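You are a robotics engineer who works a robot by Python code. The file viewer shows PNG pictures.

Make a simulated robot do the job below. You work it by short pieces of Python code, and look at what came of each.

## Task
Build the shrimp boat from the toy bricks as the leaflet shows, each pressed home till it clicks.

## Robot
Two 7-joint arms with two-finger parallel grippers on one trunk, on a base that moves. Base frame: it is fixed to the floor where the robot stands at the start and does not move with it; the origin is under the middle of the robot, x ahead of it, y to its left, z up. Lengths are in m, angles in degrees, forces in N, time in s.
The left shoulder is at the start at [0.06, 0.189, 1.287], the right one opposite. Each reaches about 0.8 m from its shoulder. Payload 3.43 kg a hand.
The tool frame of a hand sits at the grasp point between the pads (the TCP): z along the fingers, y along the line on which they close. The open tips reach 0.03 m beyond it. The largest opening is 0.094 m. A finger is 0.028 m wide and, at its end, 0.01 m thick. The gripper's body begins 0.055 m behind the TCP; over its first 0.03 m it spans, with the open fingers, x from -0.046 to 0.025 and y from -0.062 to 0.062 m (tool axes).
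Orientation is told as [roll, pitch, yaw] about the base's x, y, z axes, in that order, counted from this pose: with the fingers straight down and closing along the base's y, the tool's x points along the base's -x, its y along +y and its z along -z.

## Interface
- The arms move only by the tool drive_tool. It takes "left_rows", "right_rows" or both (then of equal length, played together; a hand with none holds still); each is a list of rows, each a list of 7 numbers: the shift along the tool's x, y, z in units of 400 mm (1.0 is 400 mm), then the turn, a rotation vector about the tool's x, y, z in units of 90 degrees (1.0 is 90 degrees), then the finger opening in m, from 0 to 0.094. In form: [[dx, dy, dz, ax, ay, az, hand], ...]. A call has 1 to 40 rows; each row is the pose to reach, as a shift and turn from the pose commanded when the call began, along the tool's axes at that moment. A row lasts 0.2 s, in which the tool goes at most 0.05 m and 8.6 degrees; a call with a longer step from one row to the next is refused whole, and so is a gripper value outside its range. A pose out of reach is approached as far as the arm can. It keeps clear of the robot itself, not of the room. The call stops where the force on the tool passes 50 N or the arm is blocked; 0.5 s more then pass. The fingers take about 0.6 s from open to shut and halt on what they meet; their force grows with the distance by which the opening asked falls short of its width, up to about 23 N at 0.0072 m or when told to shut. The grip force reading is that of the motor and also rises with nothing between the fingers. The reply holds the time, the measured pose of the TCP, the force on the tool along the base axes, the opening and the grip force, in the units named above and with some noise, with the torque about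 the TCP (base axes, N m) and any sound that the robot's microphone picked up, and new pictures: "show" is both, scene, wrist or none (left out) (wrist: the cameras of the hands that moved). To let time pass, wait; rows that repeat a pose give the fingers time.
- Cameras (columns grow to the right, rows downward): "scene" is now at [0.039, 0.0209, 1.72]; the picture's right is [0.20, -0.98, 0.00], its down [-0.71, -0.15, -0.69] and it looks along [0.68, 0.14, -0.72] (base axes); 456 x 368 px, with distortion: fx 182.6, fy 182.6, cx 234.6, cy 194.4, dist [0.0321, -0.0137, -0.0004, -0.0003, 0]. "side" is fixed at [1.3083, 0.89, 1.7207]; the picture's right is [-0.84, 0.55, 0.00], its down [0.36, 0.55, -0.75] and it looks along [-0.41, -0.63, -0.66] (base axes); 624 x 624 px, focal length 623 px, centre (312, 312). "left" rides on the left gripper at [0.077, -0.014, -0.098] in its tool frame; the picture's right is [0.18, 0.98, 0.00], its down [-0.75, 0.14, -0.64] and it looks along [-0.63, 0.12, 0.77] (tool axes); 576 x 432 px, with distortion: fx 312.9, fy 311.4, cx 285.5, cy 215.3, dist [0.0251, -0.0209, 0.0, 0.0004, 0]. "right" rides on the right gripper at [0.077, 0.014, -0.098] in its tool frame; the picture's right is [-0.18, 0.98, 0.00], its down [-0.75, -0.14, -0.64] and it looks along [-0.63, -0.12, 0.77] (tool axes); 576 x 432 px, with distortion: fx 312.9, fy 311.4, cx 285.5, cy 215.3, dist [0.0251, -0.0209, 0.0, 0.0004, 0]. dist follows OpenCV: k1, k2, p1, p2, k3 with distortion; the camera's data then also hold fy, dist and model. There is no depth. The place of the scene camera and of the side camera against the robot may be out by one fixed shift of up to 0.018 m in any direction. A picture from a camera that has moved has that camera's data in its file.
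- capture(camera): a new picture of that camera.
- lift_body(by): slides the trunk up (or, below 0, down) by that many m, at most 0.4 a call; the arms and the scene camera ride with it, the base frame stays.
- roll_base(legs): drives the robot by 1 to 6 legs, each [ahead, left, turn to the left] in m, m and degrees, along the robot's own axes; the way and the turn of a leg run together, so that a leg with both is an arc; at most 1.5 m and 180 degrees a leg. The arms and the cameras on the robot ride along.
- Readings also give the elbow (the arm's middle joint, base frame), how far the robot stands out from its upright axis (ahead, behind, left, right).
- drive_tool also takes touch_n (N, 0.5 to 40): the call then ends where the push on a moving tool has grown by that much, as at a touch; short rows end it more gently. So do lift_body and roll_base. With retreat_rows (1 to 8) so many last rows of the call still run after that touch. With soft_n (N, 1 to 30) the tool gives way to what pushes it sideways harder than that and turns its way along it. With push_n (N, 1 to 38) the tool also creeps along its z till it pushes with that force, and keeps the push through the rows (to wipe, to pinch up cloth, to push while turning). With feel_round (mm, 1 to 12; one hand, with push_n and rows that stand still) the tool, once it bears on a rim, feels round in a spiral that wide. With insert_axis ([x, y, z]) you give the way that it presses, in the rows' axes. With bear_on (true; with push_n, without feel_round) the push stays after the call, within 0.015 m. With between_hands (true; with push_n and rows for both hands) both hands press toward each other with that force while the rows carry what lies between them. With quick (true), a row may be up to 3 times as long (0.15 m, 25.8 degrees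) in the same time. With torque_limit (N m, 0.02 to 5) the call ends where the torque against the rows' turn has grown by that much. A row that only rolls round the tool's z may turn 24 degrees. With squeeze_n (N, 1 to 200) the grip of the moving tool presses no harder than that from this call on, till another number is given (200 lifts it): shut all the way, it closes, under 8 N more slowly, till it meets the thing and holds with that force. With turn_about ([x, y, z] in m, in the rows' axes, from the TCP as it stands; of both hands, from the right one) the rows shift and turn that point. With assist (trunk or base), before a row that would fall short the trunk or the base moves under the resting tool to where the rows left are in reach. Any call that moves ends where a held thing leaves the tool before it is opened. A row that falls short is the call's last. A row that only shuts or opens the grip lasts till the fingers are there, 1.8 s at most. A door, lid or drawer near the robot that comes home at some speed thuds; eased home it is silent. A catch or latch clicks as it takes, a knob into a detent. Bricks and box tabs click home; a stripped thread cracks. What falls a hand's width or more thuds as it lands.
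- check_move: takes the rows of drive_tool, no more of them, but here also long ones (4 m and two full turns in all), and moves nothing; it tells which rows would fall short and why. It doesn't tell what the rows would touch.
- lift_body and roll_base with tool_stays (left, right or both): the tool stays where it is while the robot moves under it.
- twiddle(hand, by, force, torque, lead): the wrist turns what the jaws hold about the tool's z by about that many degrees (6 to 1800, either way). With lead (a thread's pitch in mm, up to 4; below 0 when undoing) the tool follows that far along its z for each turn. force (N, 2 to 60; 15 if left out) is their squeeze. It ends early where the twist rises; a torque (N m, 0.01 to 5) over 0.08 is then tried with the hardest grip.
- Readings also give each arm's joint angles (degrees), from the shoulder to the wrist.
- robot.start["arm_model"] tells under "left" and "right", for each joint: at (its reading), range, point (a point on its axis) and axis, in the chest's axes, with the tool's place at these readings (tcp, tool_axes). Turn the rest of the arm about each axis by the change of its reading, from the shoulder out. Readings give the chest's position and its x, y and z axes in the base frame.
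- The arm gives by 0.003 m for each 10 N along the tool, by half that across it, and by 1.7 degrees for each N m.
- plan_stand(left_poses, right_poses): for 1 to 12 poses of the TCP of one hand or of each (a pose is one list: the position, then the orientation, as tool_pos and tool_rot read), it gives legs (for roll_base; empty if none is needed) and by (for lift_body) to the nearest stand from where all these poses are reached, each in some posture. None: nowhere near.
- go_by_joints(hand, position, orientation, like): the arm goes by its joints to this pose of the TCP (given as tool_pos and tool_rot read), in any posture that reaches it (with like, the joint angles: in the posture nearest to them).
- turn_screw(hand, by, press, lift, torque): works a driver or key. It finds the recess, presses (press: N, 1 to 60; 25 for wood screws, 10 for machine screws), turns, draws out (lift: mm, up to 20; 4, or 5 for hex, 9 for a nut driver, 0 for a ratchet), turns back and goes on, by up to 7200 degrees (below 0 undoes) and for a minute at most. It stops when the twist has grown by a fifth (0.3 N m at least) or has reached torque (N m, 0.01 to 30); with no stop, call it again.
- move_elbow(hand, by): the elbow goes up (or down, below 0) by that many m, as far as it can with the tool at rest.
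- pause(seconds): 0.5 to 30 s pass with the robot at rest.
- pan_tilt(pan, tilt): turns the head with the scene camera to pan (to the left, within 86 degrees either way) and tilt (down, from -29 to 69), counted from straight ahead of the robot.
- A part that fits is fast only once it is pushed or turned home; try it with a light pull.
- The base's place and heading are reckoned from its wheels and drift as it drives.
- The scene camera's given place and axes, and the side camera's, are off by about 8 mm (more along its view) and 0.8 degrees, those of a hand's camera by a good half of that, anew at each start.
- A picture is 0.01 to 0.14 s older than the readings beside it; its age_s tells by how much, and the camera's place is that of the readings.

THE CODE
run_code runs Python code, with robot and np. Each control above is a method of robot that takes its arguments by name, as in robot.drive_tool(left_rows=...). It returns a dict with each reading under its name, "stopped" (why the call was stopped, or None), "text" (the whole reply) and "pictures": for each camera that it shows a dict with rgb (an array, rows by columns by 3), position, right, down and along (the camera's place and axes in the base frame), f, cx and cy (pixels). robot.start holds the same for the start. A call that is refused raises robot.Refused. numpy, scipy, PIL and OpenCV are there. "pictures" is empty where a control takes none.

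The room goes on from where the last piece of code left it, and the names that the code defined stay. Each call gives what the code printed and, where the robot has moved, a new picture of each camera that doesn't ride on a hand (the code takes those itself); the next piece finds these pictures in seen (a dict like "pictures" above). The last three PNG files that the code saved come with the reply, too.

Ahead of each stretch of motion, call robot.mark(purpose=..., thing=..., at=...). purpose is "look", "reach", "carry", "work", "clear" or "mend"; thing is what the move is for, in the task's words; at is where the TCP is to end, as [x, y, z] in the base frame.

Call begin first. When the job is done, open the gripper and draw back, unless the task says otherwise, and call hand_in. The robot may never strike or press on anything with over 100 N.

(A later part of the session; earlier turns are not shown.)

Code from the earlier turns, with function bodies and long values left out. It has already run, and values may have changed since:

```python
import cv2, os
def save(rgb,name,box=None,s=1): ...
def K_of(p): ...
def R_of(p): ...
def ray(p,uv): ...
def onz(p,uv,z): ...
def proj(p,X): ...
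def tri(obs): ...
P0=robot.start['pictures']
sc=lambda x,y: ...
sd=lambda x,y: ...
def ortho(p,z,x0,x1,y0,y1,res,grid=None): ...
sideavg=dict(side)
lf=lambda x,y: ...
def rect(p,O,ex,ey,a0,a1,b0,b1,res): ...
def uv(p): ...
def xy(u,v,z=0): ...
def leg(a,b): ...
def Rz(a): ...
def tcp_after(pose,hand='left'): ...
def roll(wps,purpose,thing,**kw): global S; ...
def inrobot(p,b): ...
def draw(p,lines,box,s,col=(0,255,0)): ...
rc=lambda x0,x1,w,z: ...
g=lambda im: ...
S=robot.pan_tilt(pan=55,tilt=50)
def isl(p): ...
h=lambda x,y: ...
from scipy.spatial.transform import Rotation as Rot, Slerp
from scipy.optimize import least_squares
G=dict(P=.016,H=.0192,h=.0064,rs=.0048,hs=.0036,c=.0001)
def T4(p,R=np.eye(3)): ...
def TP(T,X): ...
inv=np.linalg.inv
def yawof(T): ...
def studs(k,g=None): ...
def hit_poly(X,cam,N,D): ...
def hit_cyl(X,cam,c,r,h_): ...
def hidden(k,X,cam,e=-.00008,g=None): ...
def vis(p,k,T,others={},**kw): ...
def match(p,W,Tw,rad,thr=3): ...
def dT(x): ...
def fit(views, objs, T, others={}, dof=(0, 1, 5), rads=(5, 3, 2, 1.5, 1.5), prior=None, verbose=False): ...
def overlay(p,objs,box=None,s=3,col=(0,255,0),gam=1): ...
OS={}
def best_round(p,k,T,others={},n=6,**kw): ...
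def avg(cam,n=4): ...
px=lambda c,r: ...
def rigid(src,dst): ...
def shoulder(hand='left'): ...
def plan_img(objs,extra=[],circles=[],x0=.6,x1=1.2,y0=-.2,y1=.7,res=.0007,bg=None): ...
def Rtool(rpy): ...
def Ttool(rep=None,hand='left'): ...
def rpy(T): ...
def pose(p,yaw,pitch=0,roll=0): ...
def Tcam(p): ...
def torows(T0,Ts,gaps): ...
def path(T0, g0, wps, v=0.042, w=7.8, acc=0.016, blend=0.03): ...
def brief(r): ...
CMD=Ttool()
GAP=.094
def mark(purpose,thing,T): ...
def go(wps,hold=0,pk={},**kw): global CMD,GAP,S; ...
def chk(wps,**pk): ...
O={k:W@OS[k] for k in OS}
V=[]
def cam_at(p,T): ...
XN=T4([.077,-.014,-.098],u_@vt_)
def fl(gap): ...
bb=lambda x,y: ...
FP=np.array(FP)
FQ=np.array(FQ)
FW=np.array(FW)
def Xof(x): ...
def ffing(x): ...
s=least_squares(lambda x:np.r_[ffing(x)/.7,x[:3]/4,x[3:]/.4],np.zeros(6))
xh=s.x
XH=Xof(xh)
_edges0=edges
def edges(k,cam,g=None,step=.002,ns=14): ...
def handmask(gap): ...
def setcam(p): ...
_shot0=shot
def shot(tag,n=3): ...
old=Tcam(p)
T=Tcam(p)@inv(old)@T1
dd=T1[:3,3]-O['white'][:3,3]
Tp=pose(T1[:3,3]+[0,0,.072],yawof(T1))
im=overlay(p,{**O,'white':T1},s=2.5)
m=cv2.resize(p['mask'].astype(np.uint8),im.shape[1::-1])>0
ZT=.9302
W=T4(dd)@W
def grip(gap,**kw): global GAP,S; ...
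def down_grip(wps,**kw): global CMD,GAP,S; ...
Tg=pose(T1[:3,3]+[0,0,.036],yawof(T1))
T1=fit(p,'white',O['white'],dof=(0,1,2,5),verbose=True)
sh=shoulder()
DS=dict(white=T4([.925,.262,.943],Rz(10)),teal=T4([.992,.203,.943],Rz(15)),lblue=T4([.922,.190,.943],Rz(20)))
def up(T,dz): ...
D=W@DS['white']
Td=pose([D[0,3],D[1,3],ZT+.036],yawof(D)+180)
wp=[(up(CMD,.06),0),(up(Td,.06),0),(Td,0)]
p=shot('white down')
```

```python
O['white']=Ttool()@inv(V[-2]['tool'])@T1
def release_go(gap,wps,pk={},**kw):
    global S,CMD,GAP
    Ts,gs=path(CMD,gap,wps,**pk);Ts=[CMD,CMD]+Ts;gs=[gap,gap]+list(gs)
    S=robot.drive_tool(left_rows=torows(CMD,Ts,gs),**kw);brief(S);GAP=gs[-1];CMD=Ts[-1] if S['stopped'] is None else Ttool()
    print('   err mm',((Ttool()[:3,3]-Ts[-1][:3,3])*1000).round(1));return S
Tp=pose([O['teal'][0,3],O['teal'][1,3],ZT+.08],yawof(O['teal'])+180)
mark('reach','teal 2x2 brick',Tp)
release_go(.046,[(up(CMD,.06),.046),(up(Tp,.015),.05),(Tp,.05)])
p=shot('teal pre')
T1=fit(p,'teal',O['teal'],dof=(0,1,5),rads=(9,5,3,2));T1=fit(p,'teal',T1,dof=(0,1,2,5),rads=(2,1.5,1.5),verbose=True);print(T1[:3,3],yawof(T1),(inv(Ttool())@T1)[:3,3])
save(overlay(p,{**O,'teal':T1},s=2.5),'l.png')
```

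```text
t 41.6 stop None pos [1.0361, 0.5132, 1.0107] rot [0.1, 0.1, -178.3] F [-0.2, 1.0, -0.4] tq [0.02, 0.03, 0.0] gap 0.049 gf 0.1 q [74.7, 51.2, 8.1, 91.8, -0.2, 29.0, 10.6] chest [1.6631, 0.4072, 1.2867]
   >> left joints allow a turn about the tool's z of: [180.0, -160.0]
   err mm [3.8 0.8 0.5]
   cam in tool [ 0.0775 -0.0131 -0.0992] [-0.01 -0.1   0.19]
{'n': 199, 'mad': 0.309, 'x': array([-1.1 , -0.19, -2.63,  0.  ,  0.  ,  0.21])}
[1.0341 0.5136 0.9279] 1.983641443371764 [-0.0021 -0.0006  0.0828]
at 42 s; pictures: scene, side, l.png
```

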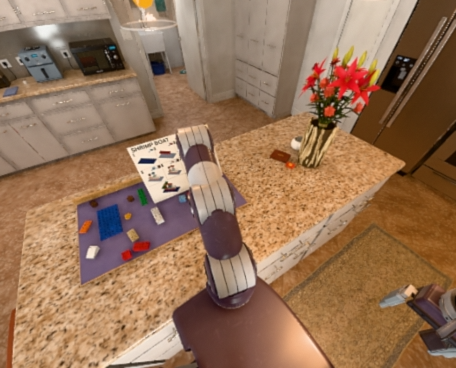

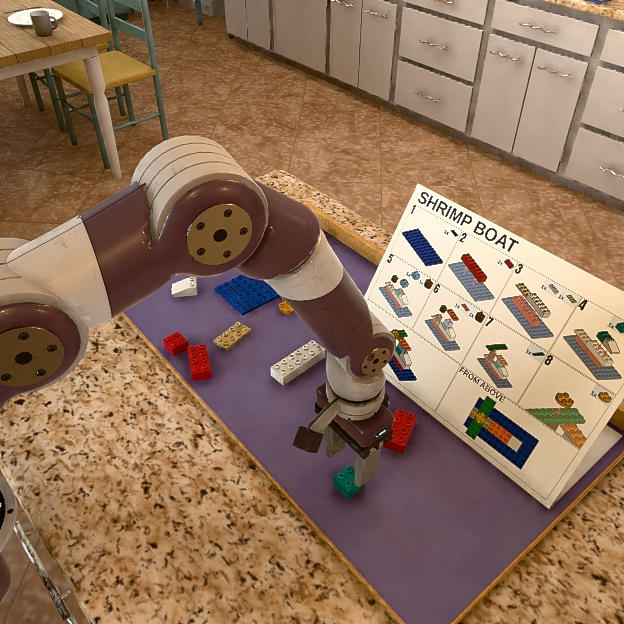

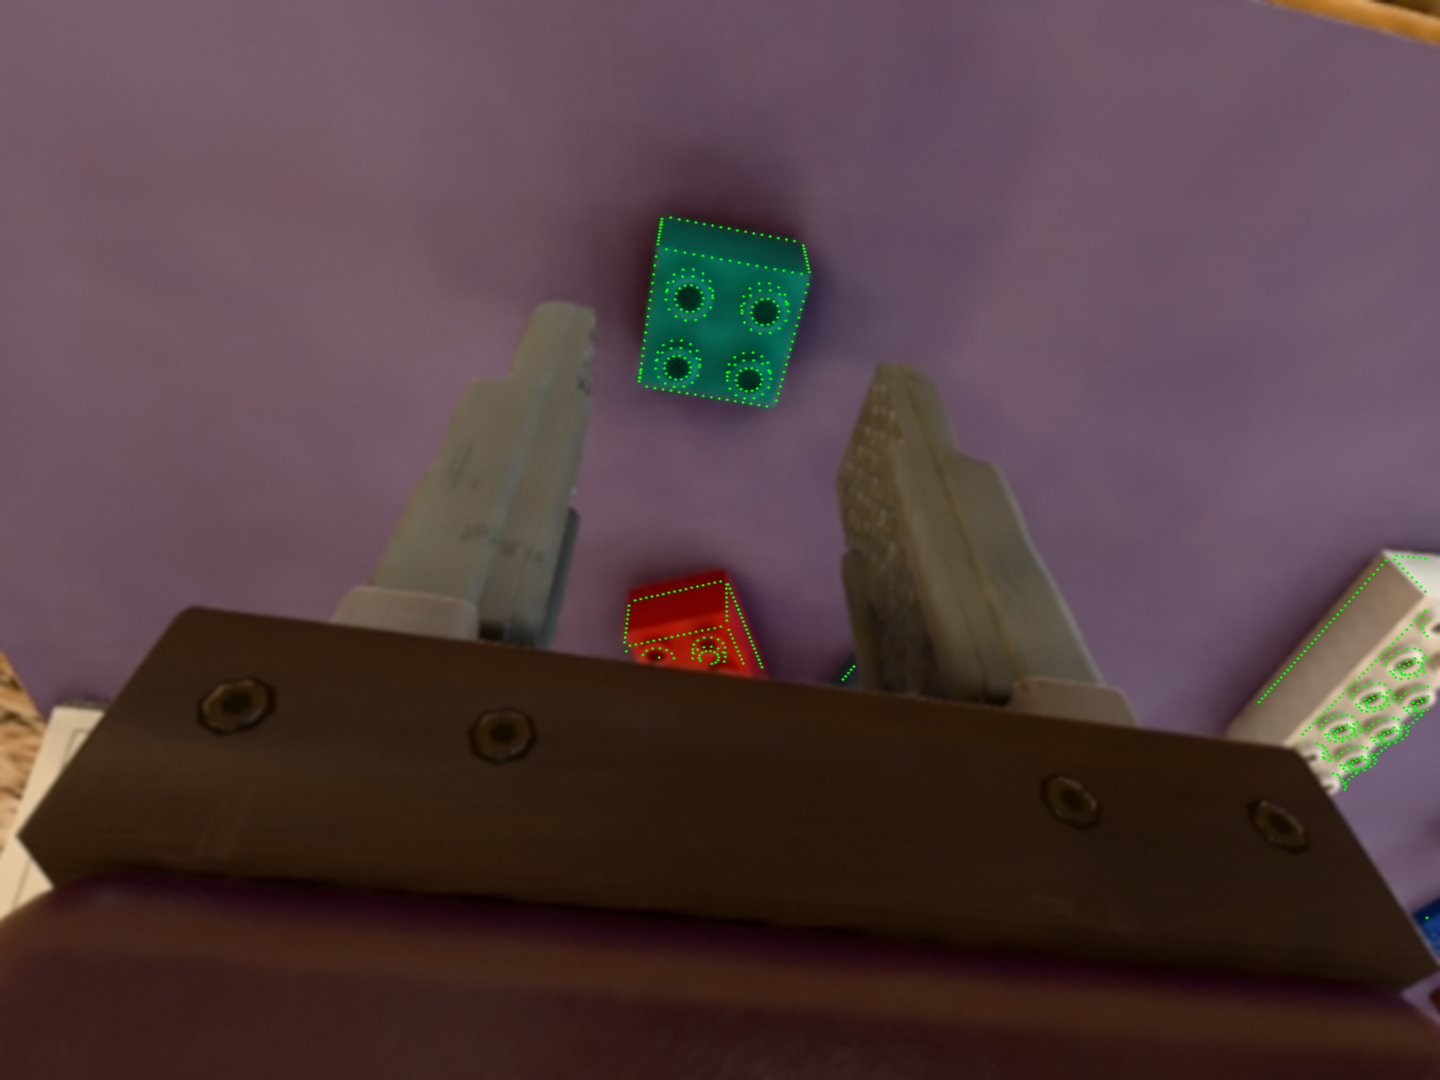

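```python
T1=fit(p,'teal',T4([T1[0,3]+.001,T1[1,3],ZT-.0005],T1[:3,:3]),rads=(2,1.5));O['teal']=T1
CMD=Ttool()
Tg=pose([T1[0,3],T1[1,3],ZT+.036],yawof(T1)+180)
mark('reach','teal 2x2 brick',Tg)
down_grip([(Tg,.046)])
p=shot('teal held')
T1=fit(p,'teal',O['teal'],dof=(0,1,2,5),verbose=True);HB=inv(Ttool())@T1;print(HB[:3,3])
assert .029<S['left_finger_gap']<.033
CMD=Ttool()
D=W@DS['teal'];Td=pose([D[0,3]+.003,D[1,3]+.003,ZT+.036],yawof(D)+180)
mark('carry','teal 2x2 brick',Td)
go([(up(CMD,.06),0),(up(Td,.06),0),(Td,0)],hold=1,pk=dict(acc=.012))
p=shot('teal down');O['teal']=Ttool()@HB
save(overlay(p,O,s=2.5),'l.png')
```

```text
t 43.3 stop None pos [1.0335, 0.5121, 0.9677] rot [0.0, 0.2, -178.3] F [0.4, 0.1, 0.0] tq [-0.02, -0.03, 0.0] gap 0.031 gf 23.3 q [74.9, 57.6, 9.5, 87.4, 0.1, 25.6, 10.2] chest [1.663, 0.4072, 1.2867]
   >> left_mean force: [-0.3, 0.1, 0.01]
   >> left joints allow a turn about the tool's z of: [180.0, -160.0]
   err mm [-1.3 -1.7  1.5]
   cam in tool [ 0.0781 -0.0147 -0.0959] [-0.1  -0.15  0.18]
{'n': 132, 'mad': 0.316, 'x': array([-0.88, -1.84,  1.66,  0.  ,  0.  , -0.26])}
[0.0004 0.0002 0.0363]
t 47.1 stop None pos [1.0191, 0.2229, 0.9665] rot [-0.1, -0.1, -169.2] F [0.3, 0.2, 0.1] tq [0.0, -0.02, -0.01] gap 0.031 gf 23.1 q [109.9, 66.8, 5.6, 69.9, 0.4, 37.6, -15.8] chest [1.6636, 0.4045, 1.2876]
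   >> left joints allow a turn about the tool's z of: [150.0, -180.0]
   rows 14 err mm [-0.2 -0.3  0.3]
   cam in tool [ 0.0778 -0.0149 -0.097 ] [-0.   -0.17  0.06]
at 47 s; pictures: scene, side, l.png
```

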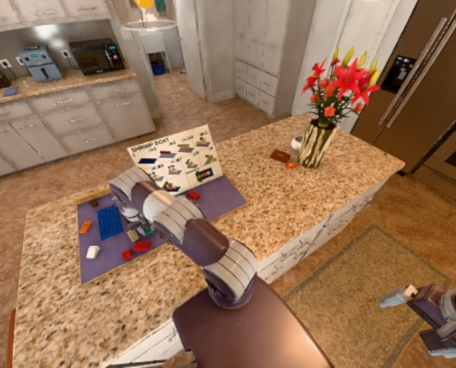

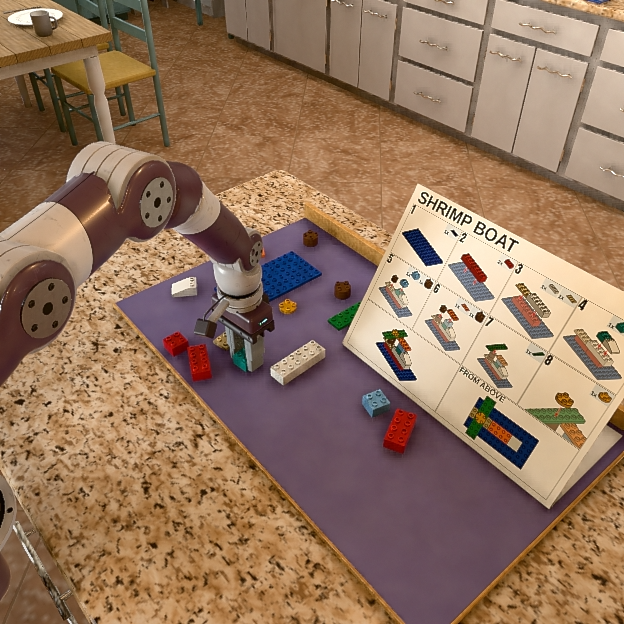

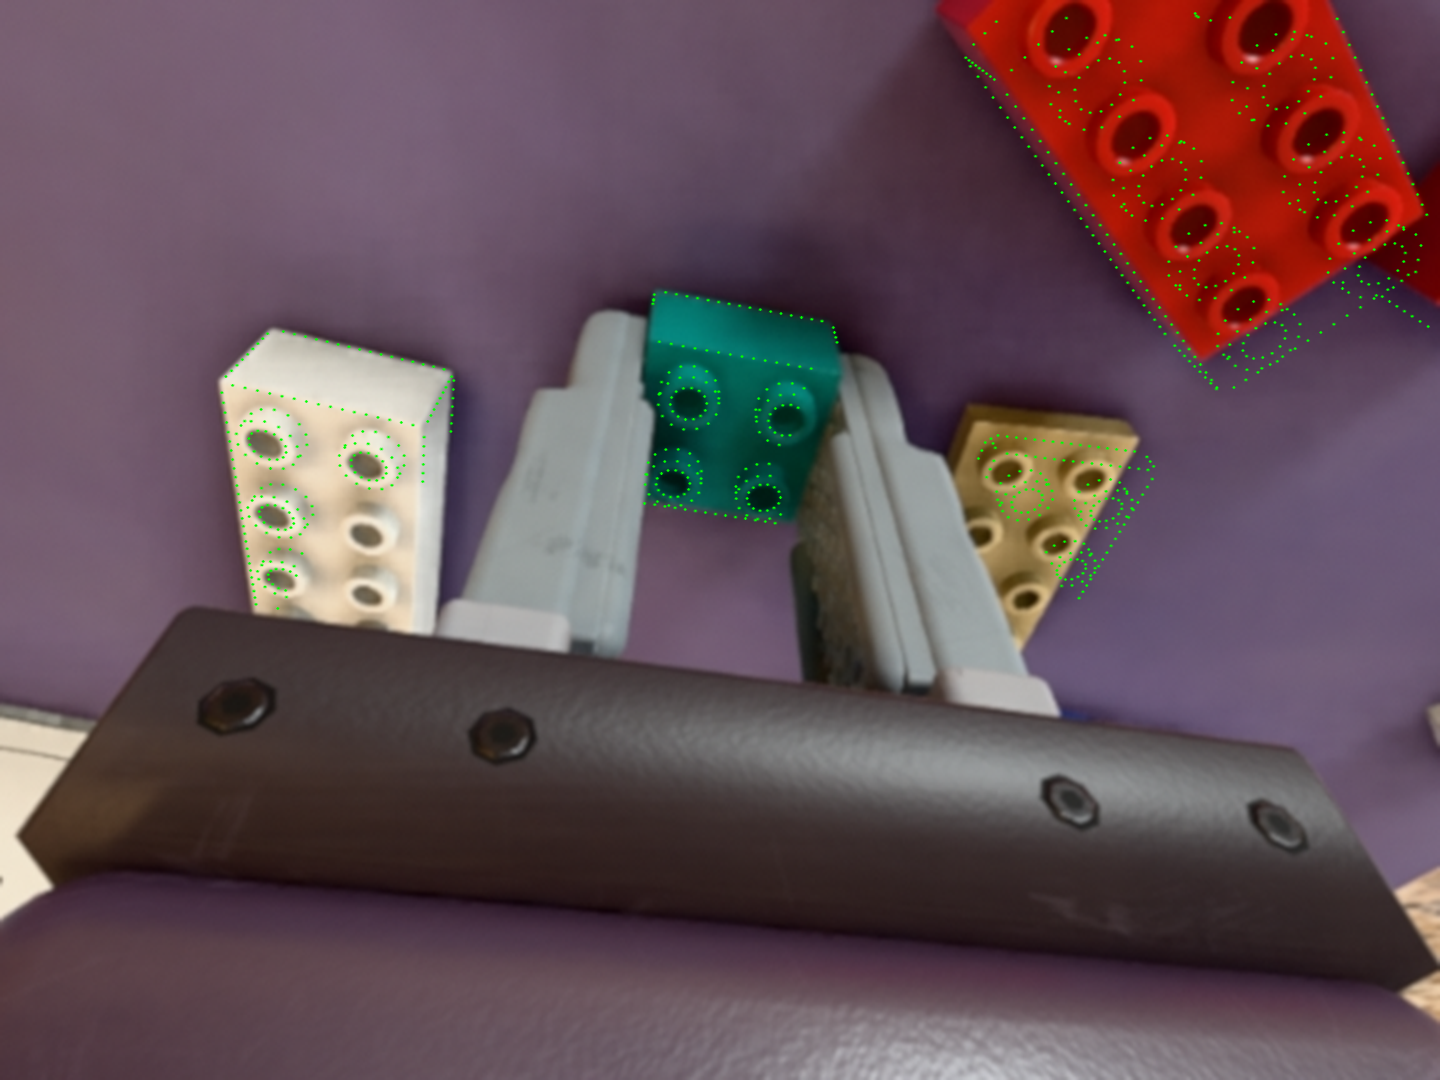

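```python
def gpose(c,yaw,pitch=0,hc=.0125,dz=0,tip=.0065):
    T=pose([c[0],c[1],ZT+hc+dz],yaw,pitch);T[:3,3]-=T[:3,2]*(.03-tip);return T
for k in ['lblue','redB']: O[k]=T4([.005,.002,0])@O[k]
Tp=gpose(O['lblue'][:3,3],yawof(O['lblue'])+180,-6,dz=.042)
wp=[(up(CMD,.06),.044),(up(Tp,.018),.044),(Tp,.044)]
chk(wp)
mark('reach','light blue 2x2 brick',Tp)
release_go(.044,wp)
p=shot('lblue pre')
for k in ['lblue','redB']:
    T1=fit(p,k,O[k],O,dof=(0,1,5),rads=(9,5,3,2));T1=fit(p,k,T1,O,dof=(0,1,2,5),rads=(2,1.5,1.5),prior=np.array([0,0,1.5,0,0,0]),verbose=True);print(T1[:3,3],yawof(T1),(inv(Ttool())@T1)[:3,3]);O[k]=T1
save(overlay(p,O,s=2.5),'l.png')
Tg=gpose(O['lblue'][:3,3],yawof(O['lblue'])+180,-6)
print(TP(inv(O['lblue'])@O['redB'],rc(-.032,.032,.016,0)))
```

```text
10 every row is in reach
t 50.9 stop None pos [0.9119, 0.4312, 1.0064] rot [0.0, -6.1, 168.9] F [-0.5, -0.4, -0.5] tq [0.03, 0.01, 0.03] gap 0.0438 gf 0.1 q [85.6, 68.5, 2.4, 60.4, 1.9, 42.6, -14.3] chest [1.661, 0.4057, 1.2867]
   >> left joints allow a turn about the tool's z of: [150.0, -180.0]
   err mm [ 0.1  2.5 -1.7]
   cam in tool [ 0.0777 -0.0158 -0.0978] [-0.21  0.    0.1 ]
{'n': 232, 'mad': 0.289, 'x': array([-0.64, -0.12, -1.3 ,  0.  ,  0.  , -0.06])}
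[0.9088 0.429  0.9292] -10.90795680745885 [0.0056 0.0027 0.0771]
{'n': 281, 'mad': 0.234, 'x': array([-0.22,  0.96, -1.55,  0.  ,  0.  , -0.02])}
[0.9153 0.4912 0.9289] 29.026411543363373 [ 0.0001 -0.0596  0.0779]
[[-0.0197  0.0295 -0.0003]
 [ 0.0294  0.0706 -0.0003]
 [ 0.0089  0.0951 -0.0003]
 [-0.0402  0.054  -0.0003]
 [-0.0197  0.0295 -0.0003]]
at 51 s; pictures: scene, side, l.png
```

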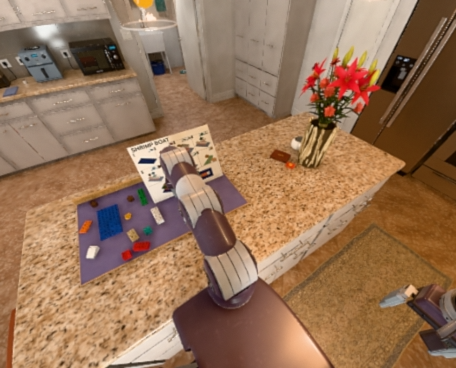

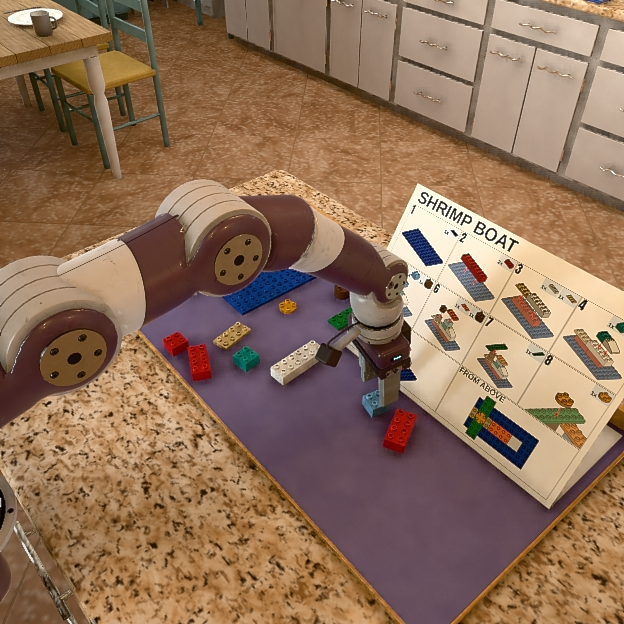

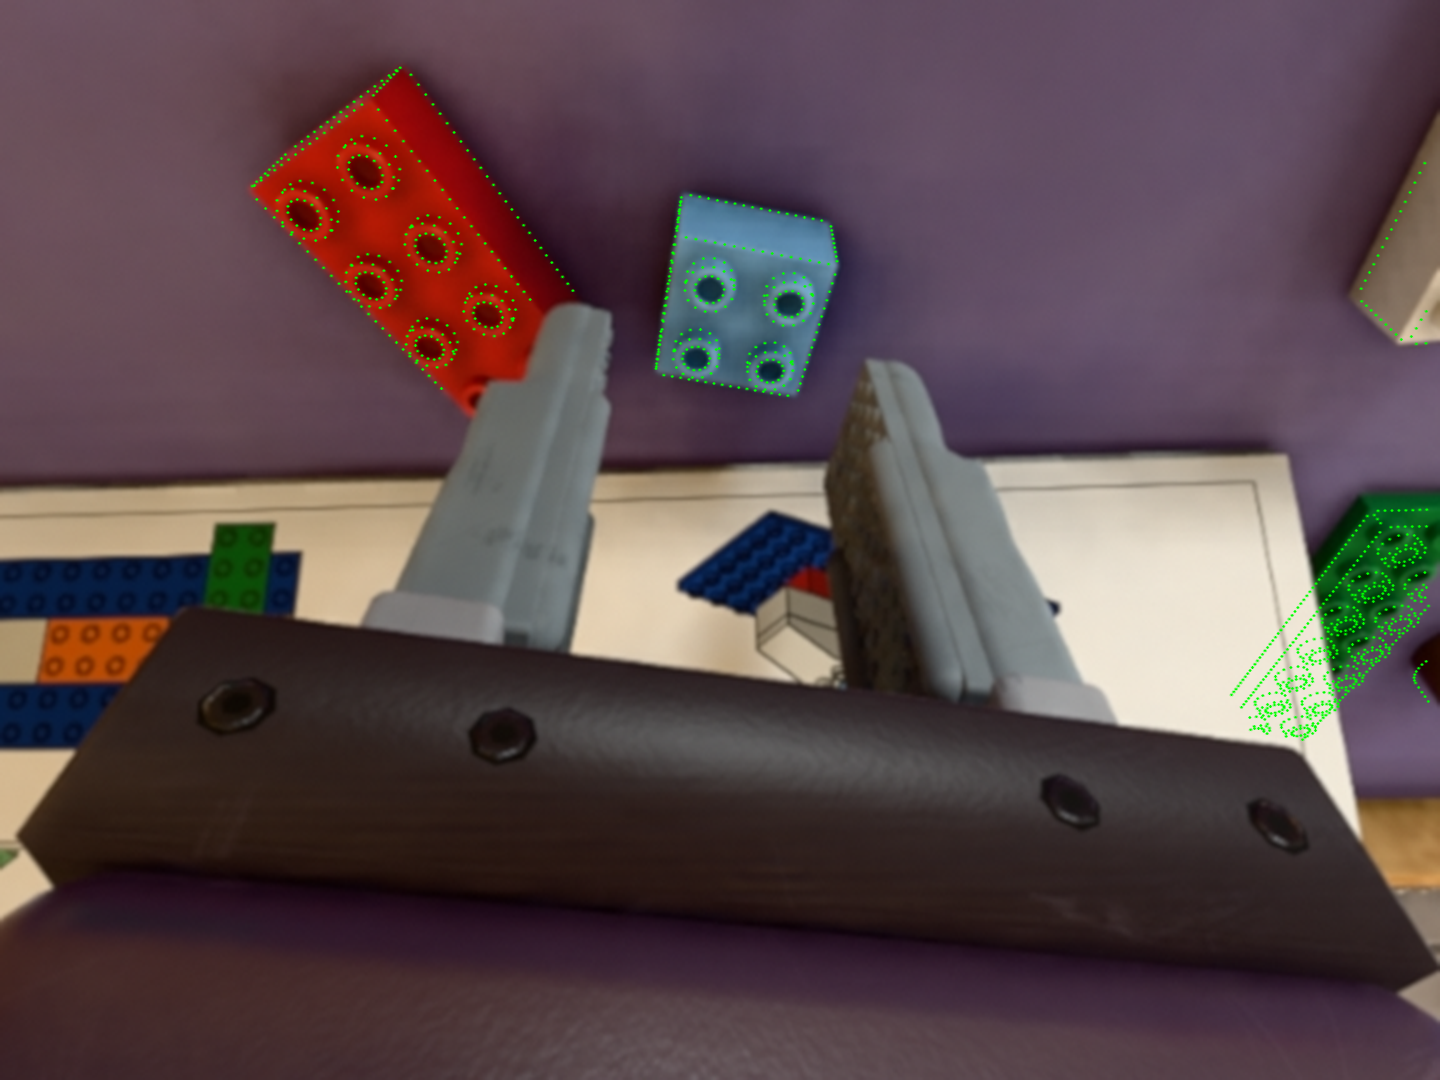

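```python
CMD=Ttool()
Tg=gpose(TP(O['lblue'],[.005,0,0]),yawof(O['lblue'])+180,-6)
mark('reach','light blue 2x2 brick',Tg)
down_grip([(up(Tg,.022),.043),(Tg,.043)])
p=shot('lblue held')
T1=fit(p,'lblue',O['lblue'],dof=(0,1,2,5),verbose=True);HB=inv(Ttool())@T1;print(HB[:3,3],T1[:3,3])
assert .029<S['left_finger_gap']<.033
CMD=Ttool()
D=W@DS['lblue'];D=T4([D[0,3]+.003,D[1,3]+.002,ZT],D[:3,:3]);Td=D@inv(HB);print(rpy(Td))
wp=[(up(CMD,.06),0),(up(Td,.06),0),(Td,0)]
Ts,gs=path(CMD,GAP,wp);c=robot.check_move(left_rows=torows(CMD,Ts,gs));print(c['text'])
print(np.array([(T@HB)[:3,3]-[0,0,ZT] for T in Ts]))
if 'every row' in c['text']:
    mark('carry','light blue 2x2 brick',Td)
    go(wp,hold=1,pk=dict(acc=.012))
    p=shot('lblue down');O['lblue']=Ttool()@HB
save(overlay(p,O,s=2.5),'l.png')
```

```text
t 52.5 stop None pos [0.9147, 0.427, 0.967] rot [0.0, -6.0, 168.9] F [-0.7, -0.1, 0.4] tq [0.02, -0.04, -0.04] gap 0.0312 gf 23.1 q [86.0, 73.5, 3.2, 57.2, 2.1, 40.1, -15.0] chest [1.661, 0.4056, 1.2867]
   >> left_mean force: [0.29, -0.1, 0.64]
   >> left joints allow a turn about the tool's z of: [150.0, -180.0]
   err mm [-1.5 -0.6  0.9]
   cam in tool [ 0.0785 -0.0144 -0.0976] [-0.21  0.06  0.11]
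{'n': 139, 'mad': 0.229, 'x': array([-0.44, -1.12,  1.62,  0.  ,  0.  ,  0.16])}
[-0.0028  0.0002  0.0367] [0.9082 0.428  0.9308]
[   0.       -6.     -164.4822]
every row is in reach
[[ 0.9082  0.428   0.011 ]
 [ 0.9082  0.428   0.0362]
 [ 0.911   0.4132  0.0601]
 [ 0.9181  0.3749  0.0604]
 [ 0.9253  0.3363  0.0603]
 [ 0.9326  0.2977  0.0602]
 [ 0.9399  0.2591  0.0601]
 [ 0.9469  0.2225  0.0581]
 [ 0.9485  0.2143  0.0294]
 [ 0.9485  0.2143  0.0074]
 [ 0.9485  0.2143 -0.    ]]
t 56.2 stop None pos [0.9561, 0.2139, 0.9653] rot [0.0, -6.0, -164.3] F [-0.3, -0.4, -0.7] tq [-0.03, 0.01, 0.03] gap 0.0312 gf 22.9 q [108.1, 74.9, 3.6, 53.3, 1.5, 42.0, -9.8] chest [1.6632, 0.4049, 1.2871]
   >> left joints allow a turn about the tool's z of: [160.0, -180.0]
   rows 13 err mm [ 1.3 -2.4 -1.1]
   cam in tool [ 0.0782 -0.0142 -0.0983] [-0.26 -0.13  0.05]
at 56 s; pictures: scene, side, l.png
```

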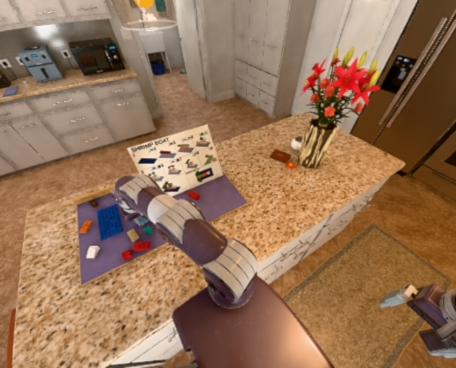

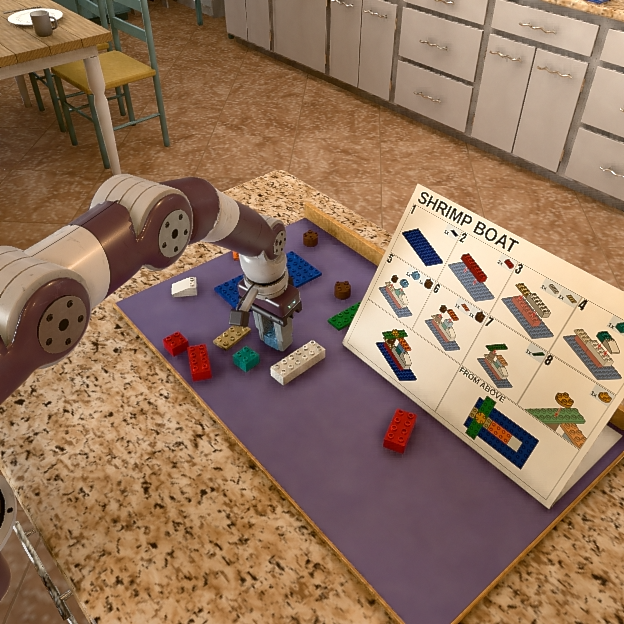

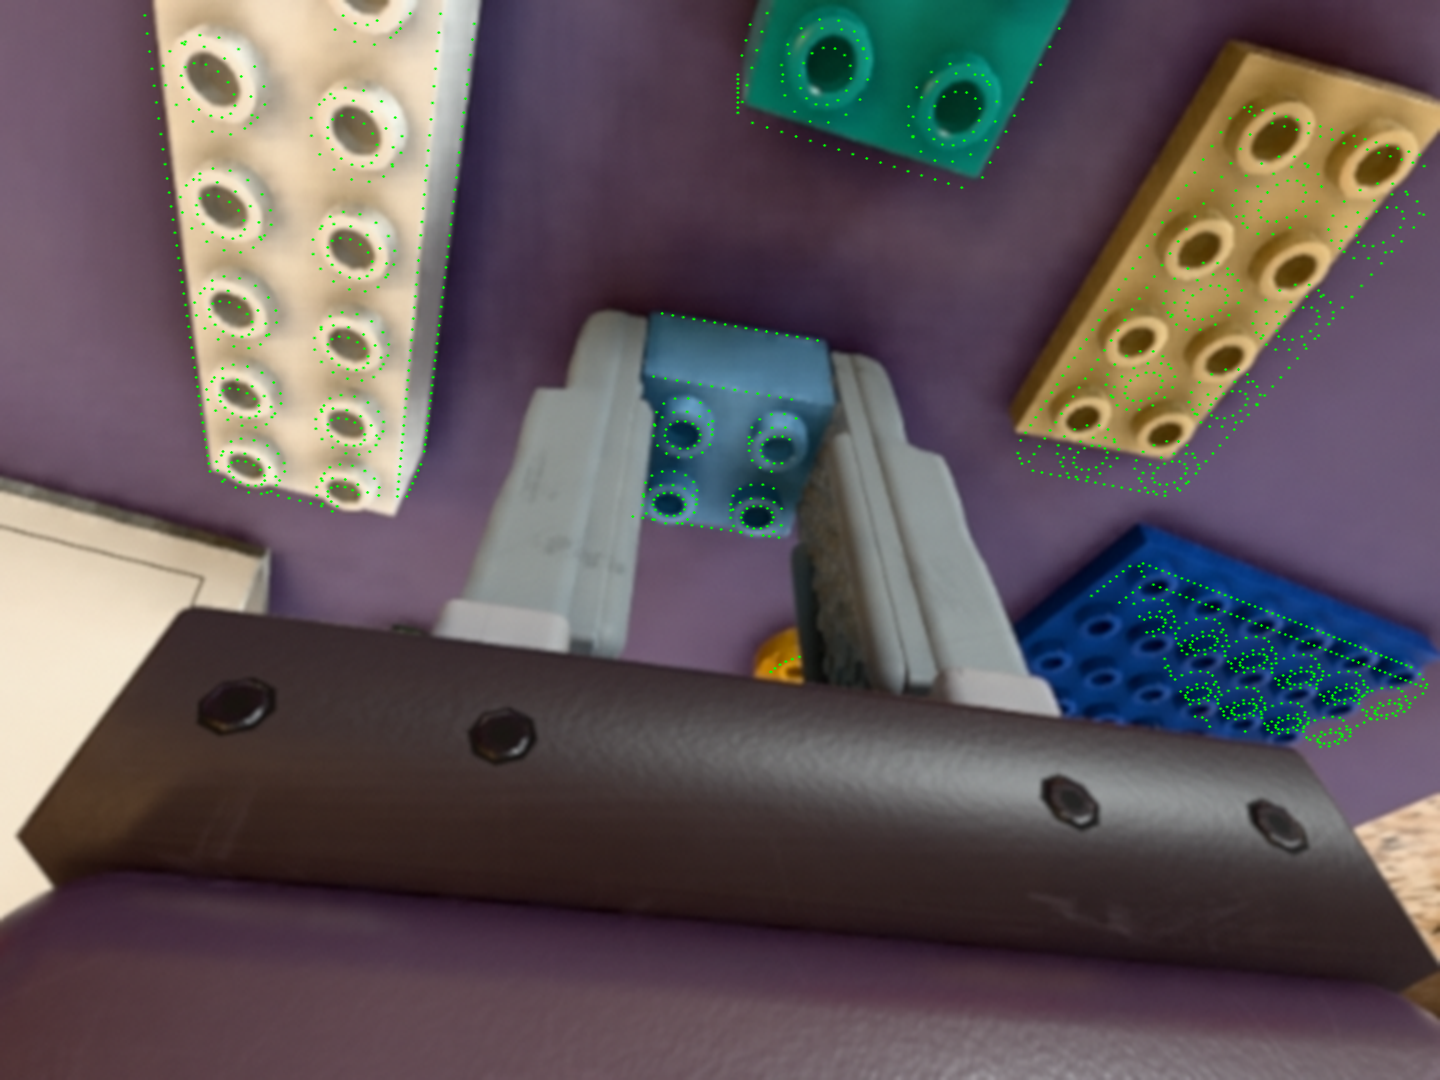

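```python
CMD=Ttool()
Tp=pose([O['redB'][0,3],O['redB'][1,3],ZT+.072],yawof(O['redB'])+180)
wp=[(up(CMD,.055),.044),(T4([.008,-.01,.018])@Tp,.048),(Tp,.048)]
Ts,gs=path(CMD,GAP,wp+[(up(Tp,-.034),.048)]);c=robot.check_move(left_rows=torows(CMD,Ts,gs));print(c['text'])
if 'every row' in c['text']:
    mark('reach','red 2x4 brick',Tp)
    release_go(.044,wp)
    p=shot('redB pre');k='redB'
    T1=fit(p,k,O[k],O,dof=(0,1,5),rads=(9,5,3,2));T1=fit(p,k,T1,O,dof=(0,1,2,5),rads=(2,1.5,1.5),prior=np.array([0,0,1.5,0,0,0]),verbose=True);print(T1[:3,3],yawof(T1),(inv(Ttool())@T1)[:3,3]);O[k]=T1
    save(overlay(p,O,s=2.5),'l.png')
```

```text
every row is in reach
t 60.1 stop None pos [0.9154, 0.4943, 1.0053] rot [0.1, 0.1, -151.0] F [0.6, -0.1, 0.4] tq [-0.03, -0.02, 0.05] gap 0.0471 gf 0.0 q [78.5, 73.5, 1.7, 49.9, -0.1, 54.9, 34.3] chest [1.6634, 0.4066, 1.2876]
   >> left joints allow a turn about the tool's z of: [200.0, -130.0]
   err mm [0.1 3.1 3.1]
   cam in tool [ 0.0797 -0.0143 -0.0978] [-0.05  0.06 -0.04]
{'n': 385, 'mad': 0.253, 'x': array([0.19, 0.05, 0.44, 0.  , 0.  , 0.01])}
[0.9146 0.49   0.9294] 28.93271785072803 [-0.0029  0.0032  0.0759]
at 60 s; pictures: scene, side, l.png
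```

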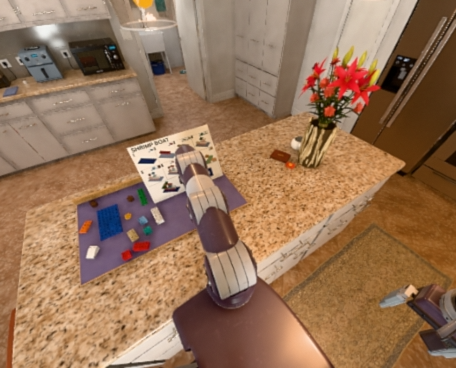

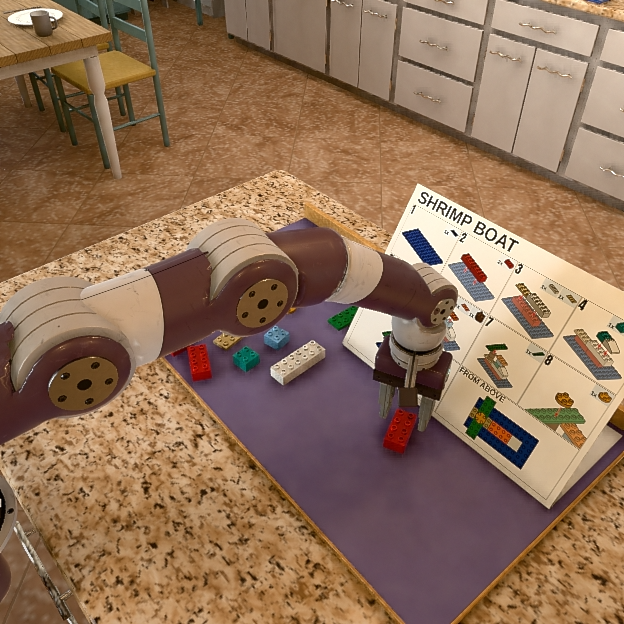

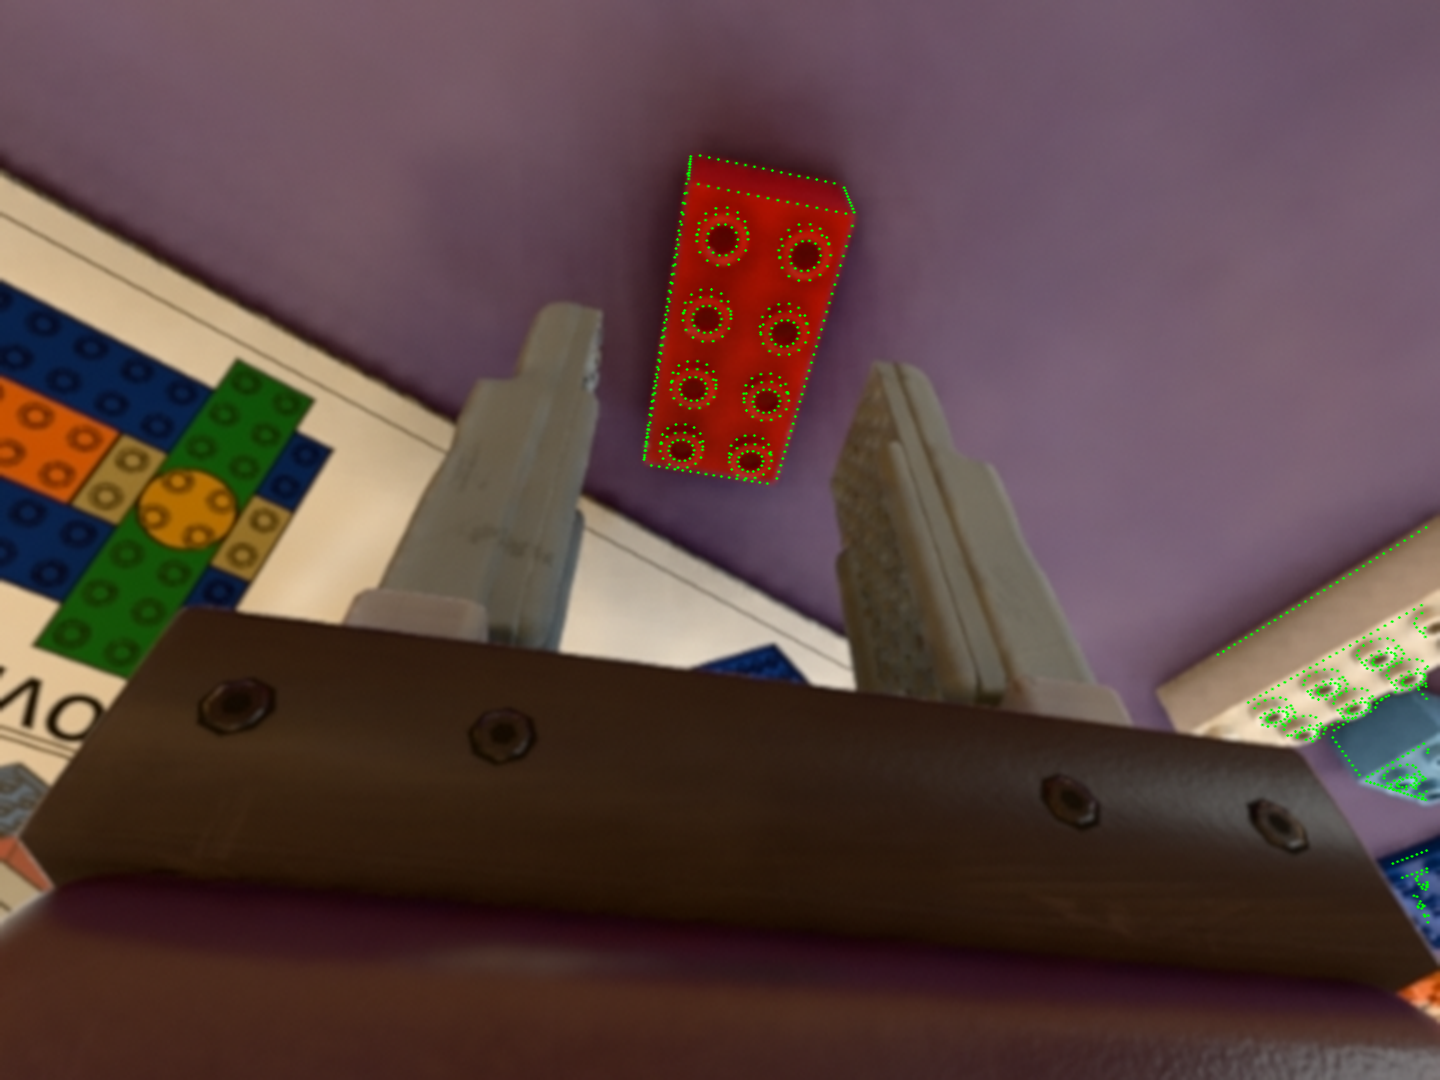

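```python
CMD=Ttool()
Tg=pose(O['redB'][:3,3]+[0,0,.038],yawof(O['redB'])+180)
mark('reach','red 2x4 brick',Tg)
down_grip([(Tg,.047)])
p=shot('redB held')
T1=fit(p,'redB',O['redB'],dof=(0,1,2,5),verbose=True);HB=inv(Ttool())@T1;print(HB[:3,3],T1[:3,3])
assert .029<S['left_finger_gap']<.033
save(overlay(p,{'redB':T1},s=2.5),'l.png')
CMD=Ttool();b=S['robot x, y, heading']
Tc=pose(Rz(b[2])@[.28,.35,1.17]+[b[0],b[1],0],b[2])
wp=[(T4([.02,0,.06])@CMD,0),(Tc,0)]
Ts,gs=path(CMD,GAP,wp);c=robot.check_move(left_rows=torows(CMD,Ts,gs));print(c['text'])
if 'every row' in c['text']:
    mark('carry','red 2x4 brick',Tc);go(wp)
    p=shot('carry');sc6=avg('scene');sd2=avg('side');print(S['robot x, y, heading'],S['stands out'])
```

```text
t 62.1 stop None pos [0.9149, 0.4886, 0.9658] rot [-0.1, 0.0, -151.0] F [0.0, -0.3, -0.3] tq [-0.01, 0.03, -0.02] gap 0.0311 gf 23.4 q [79.2, 79.2, 1.9, 45.9, 0.1, 52.8, 33.4] chest [1.6633, 0.4066, 1.2876]
   >> left_mean force: [-0.32, 0.15, -0.26]
   >> left joints allow a turn about the tool's z of: [200.0, -140.0]
   err mm [ 0.3 -1.4 -1.6]
   cam in tool [ 0.0769 -0.014  -0.0985] [-0.12 -0.03 -0.05]
{'n': 265, 'mad': 0.31, 'x': array([ 1.29, -1.39,  1.04,  0.  ,  0.  ,  0.13])}
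[0.0018 0.0001 0.0354] [0.9164 0.4894 0.9304]
every row is in reach
t 66.4 stop None pos [1.2858, 0.6426, 1.1672] rot [0.3, -0.1, 96.4] F [-0.2, 0.1, 0.6] tq [0.0, -0.03, 0.01] gap 0.0311 gf 23.1 q [36.7, 0.8, 20.8, 125.6, -0.5, 32.4, -36.3] chest [1.6634, 0.4072, 1.2862]
   >> left joints allow a turn about the tool's z of: [130.0, -210.0]
   rows 19 err mm [ 0.4  0.3 -2.8]
   cam in tool [ 0.0776 -0.0146 -0.0976] [-0.2  -0.02  0.05]
[1.6644, 0.4031, 96.4] [0.38, 0.257, 0.403, 0.269]
at 66 s; pictures: scene, side, l.png
```

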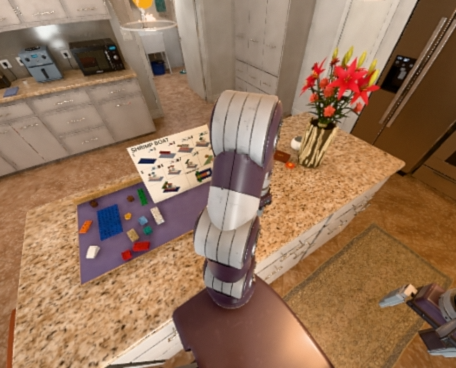

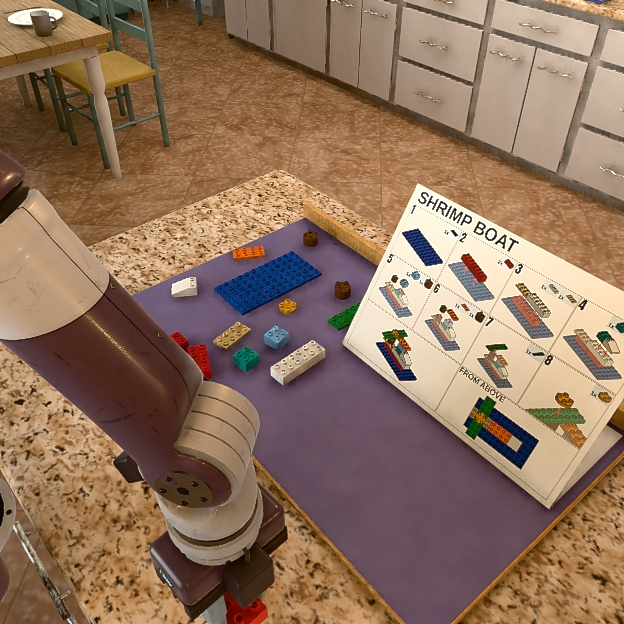

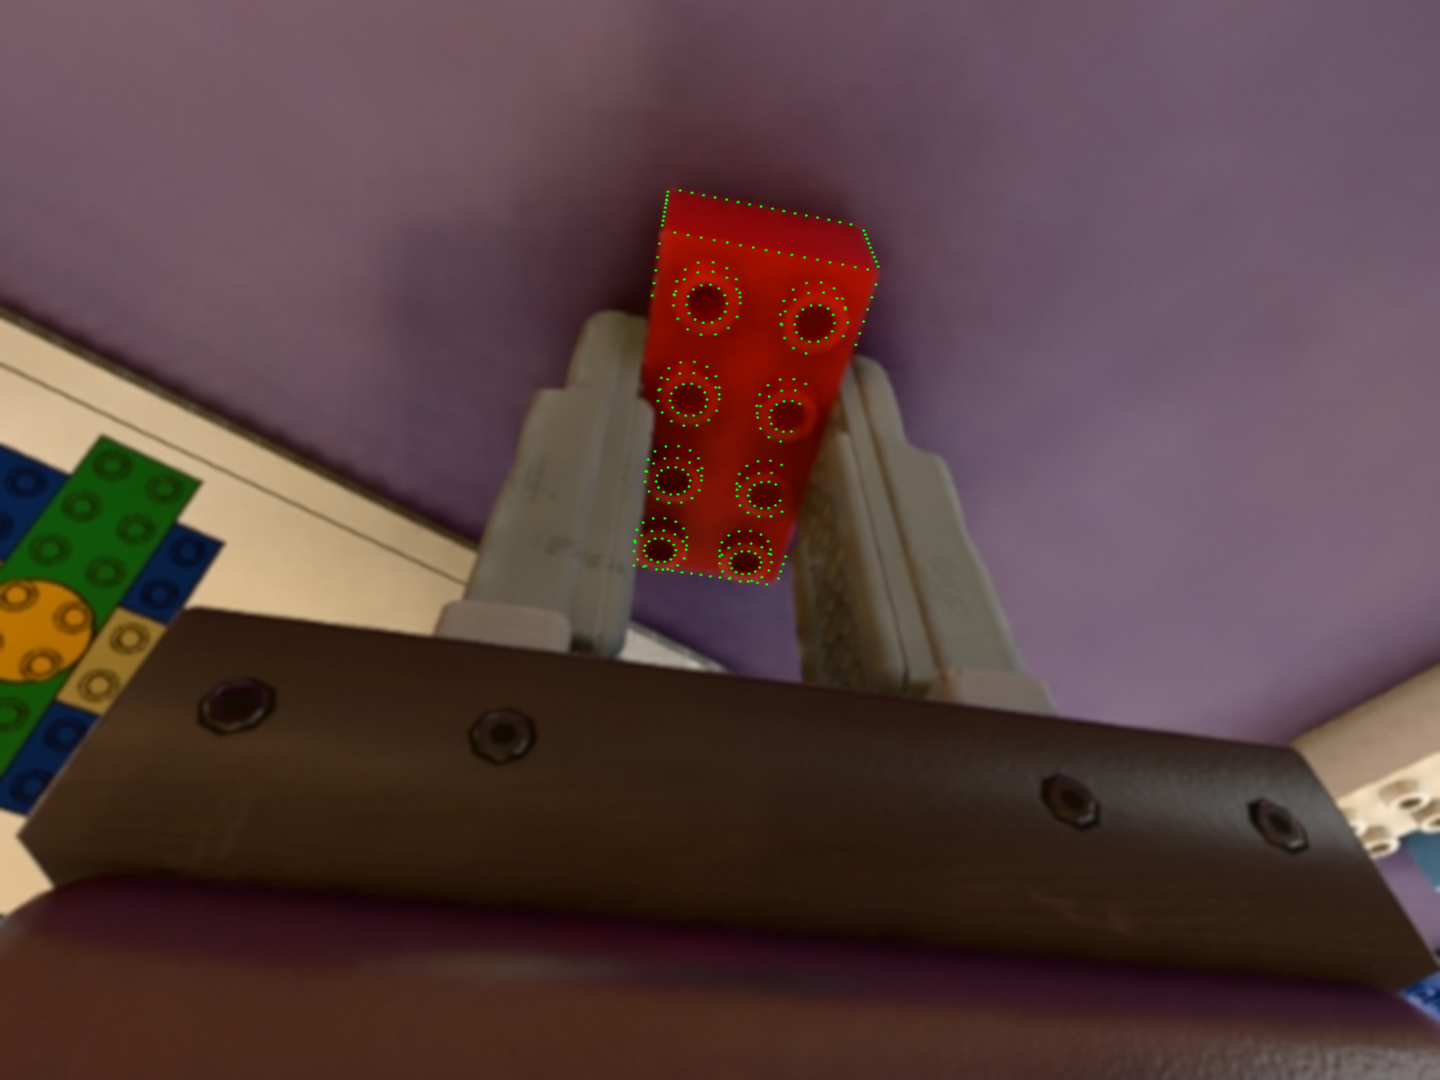

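```python
def wpose(u,v,hd):
    q=TP(W,xy(u,v));return (float(q[0]),float(q[1]),float(hd+yawof(W)))
print(uv(TP(inv(W),[*S['robot x, y, heading'][:2],0])))
r=roll([wpose(1.78,-.45,96.5),wpose(1.10,-1.13,6.5),wpose(.52,-1.0,6.5)],'carry','red 2x4 brick')
sc7=avg('scene');p=shot('approach');r1=avg('right',2);brief(S)
save(sc7['rgb'],'scene.png',s=3);save(p['rgb'],'l.png',s=2)
save(np.hstack([ortho(isl(sc7),0,0,1.5,-1.1,0.1,.0016,.1),ortho(isl(p),0,0,1.5,-1.1,0.1,.0016,.1)]),'floor.png')
```

```text
[1.6637 0.2454]
[[ -0.699  -0.092  -4.033]
 [ -1.068  -0.    -90.   ]
 [ -0.58    0.13    0.   ]] None 78.4 [0.5889, -0.8678, 2.6] [0.382, 0.252, 0.403, 0.269] [0.5905, -0.8656, 1.2883]
   cam in tool [ 0.0765 -0.0144 -0.0966] [-0.1  -0.1   0.13]
t 78.4 stop None pos [0.8494, -0.5033, 1.1665] rot [0.4, 0.0, 2.8] F [-0.4, 0.0, -0.2] tq [0.03, 0.01, 0.01] gap 0.0311 gf 22.4 q [36.7, 0.8, 20.8, 125.5, -0.6, 32.5, -36.2] chest [0.5905, -0.8656, 1.2883]
   >> cut short: leg 2
at 78 s; pictures: scene, side, scene.png, l.png, floor.png
```

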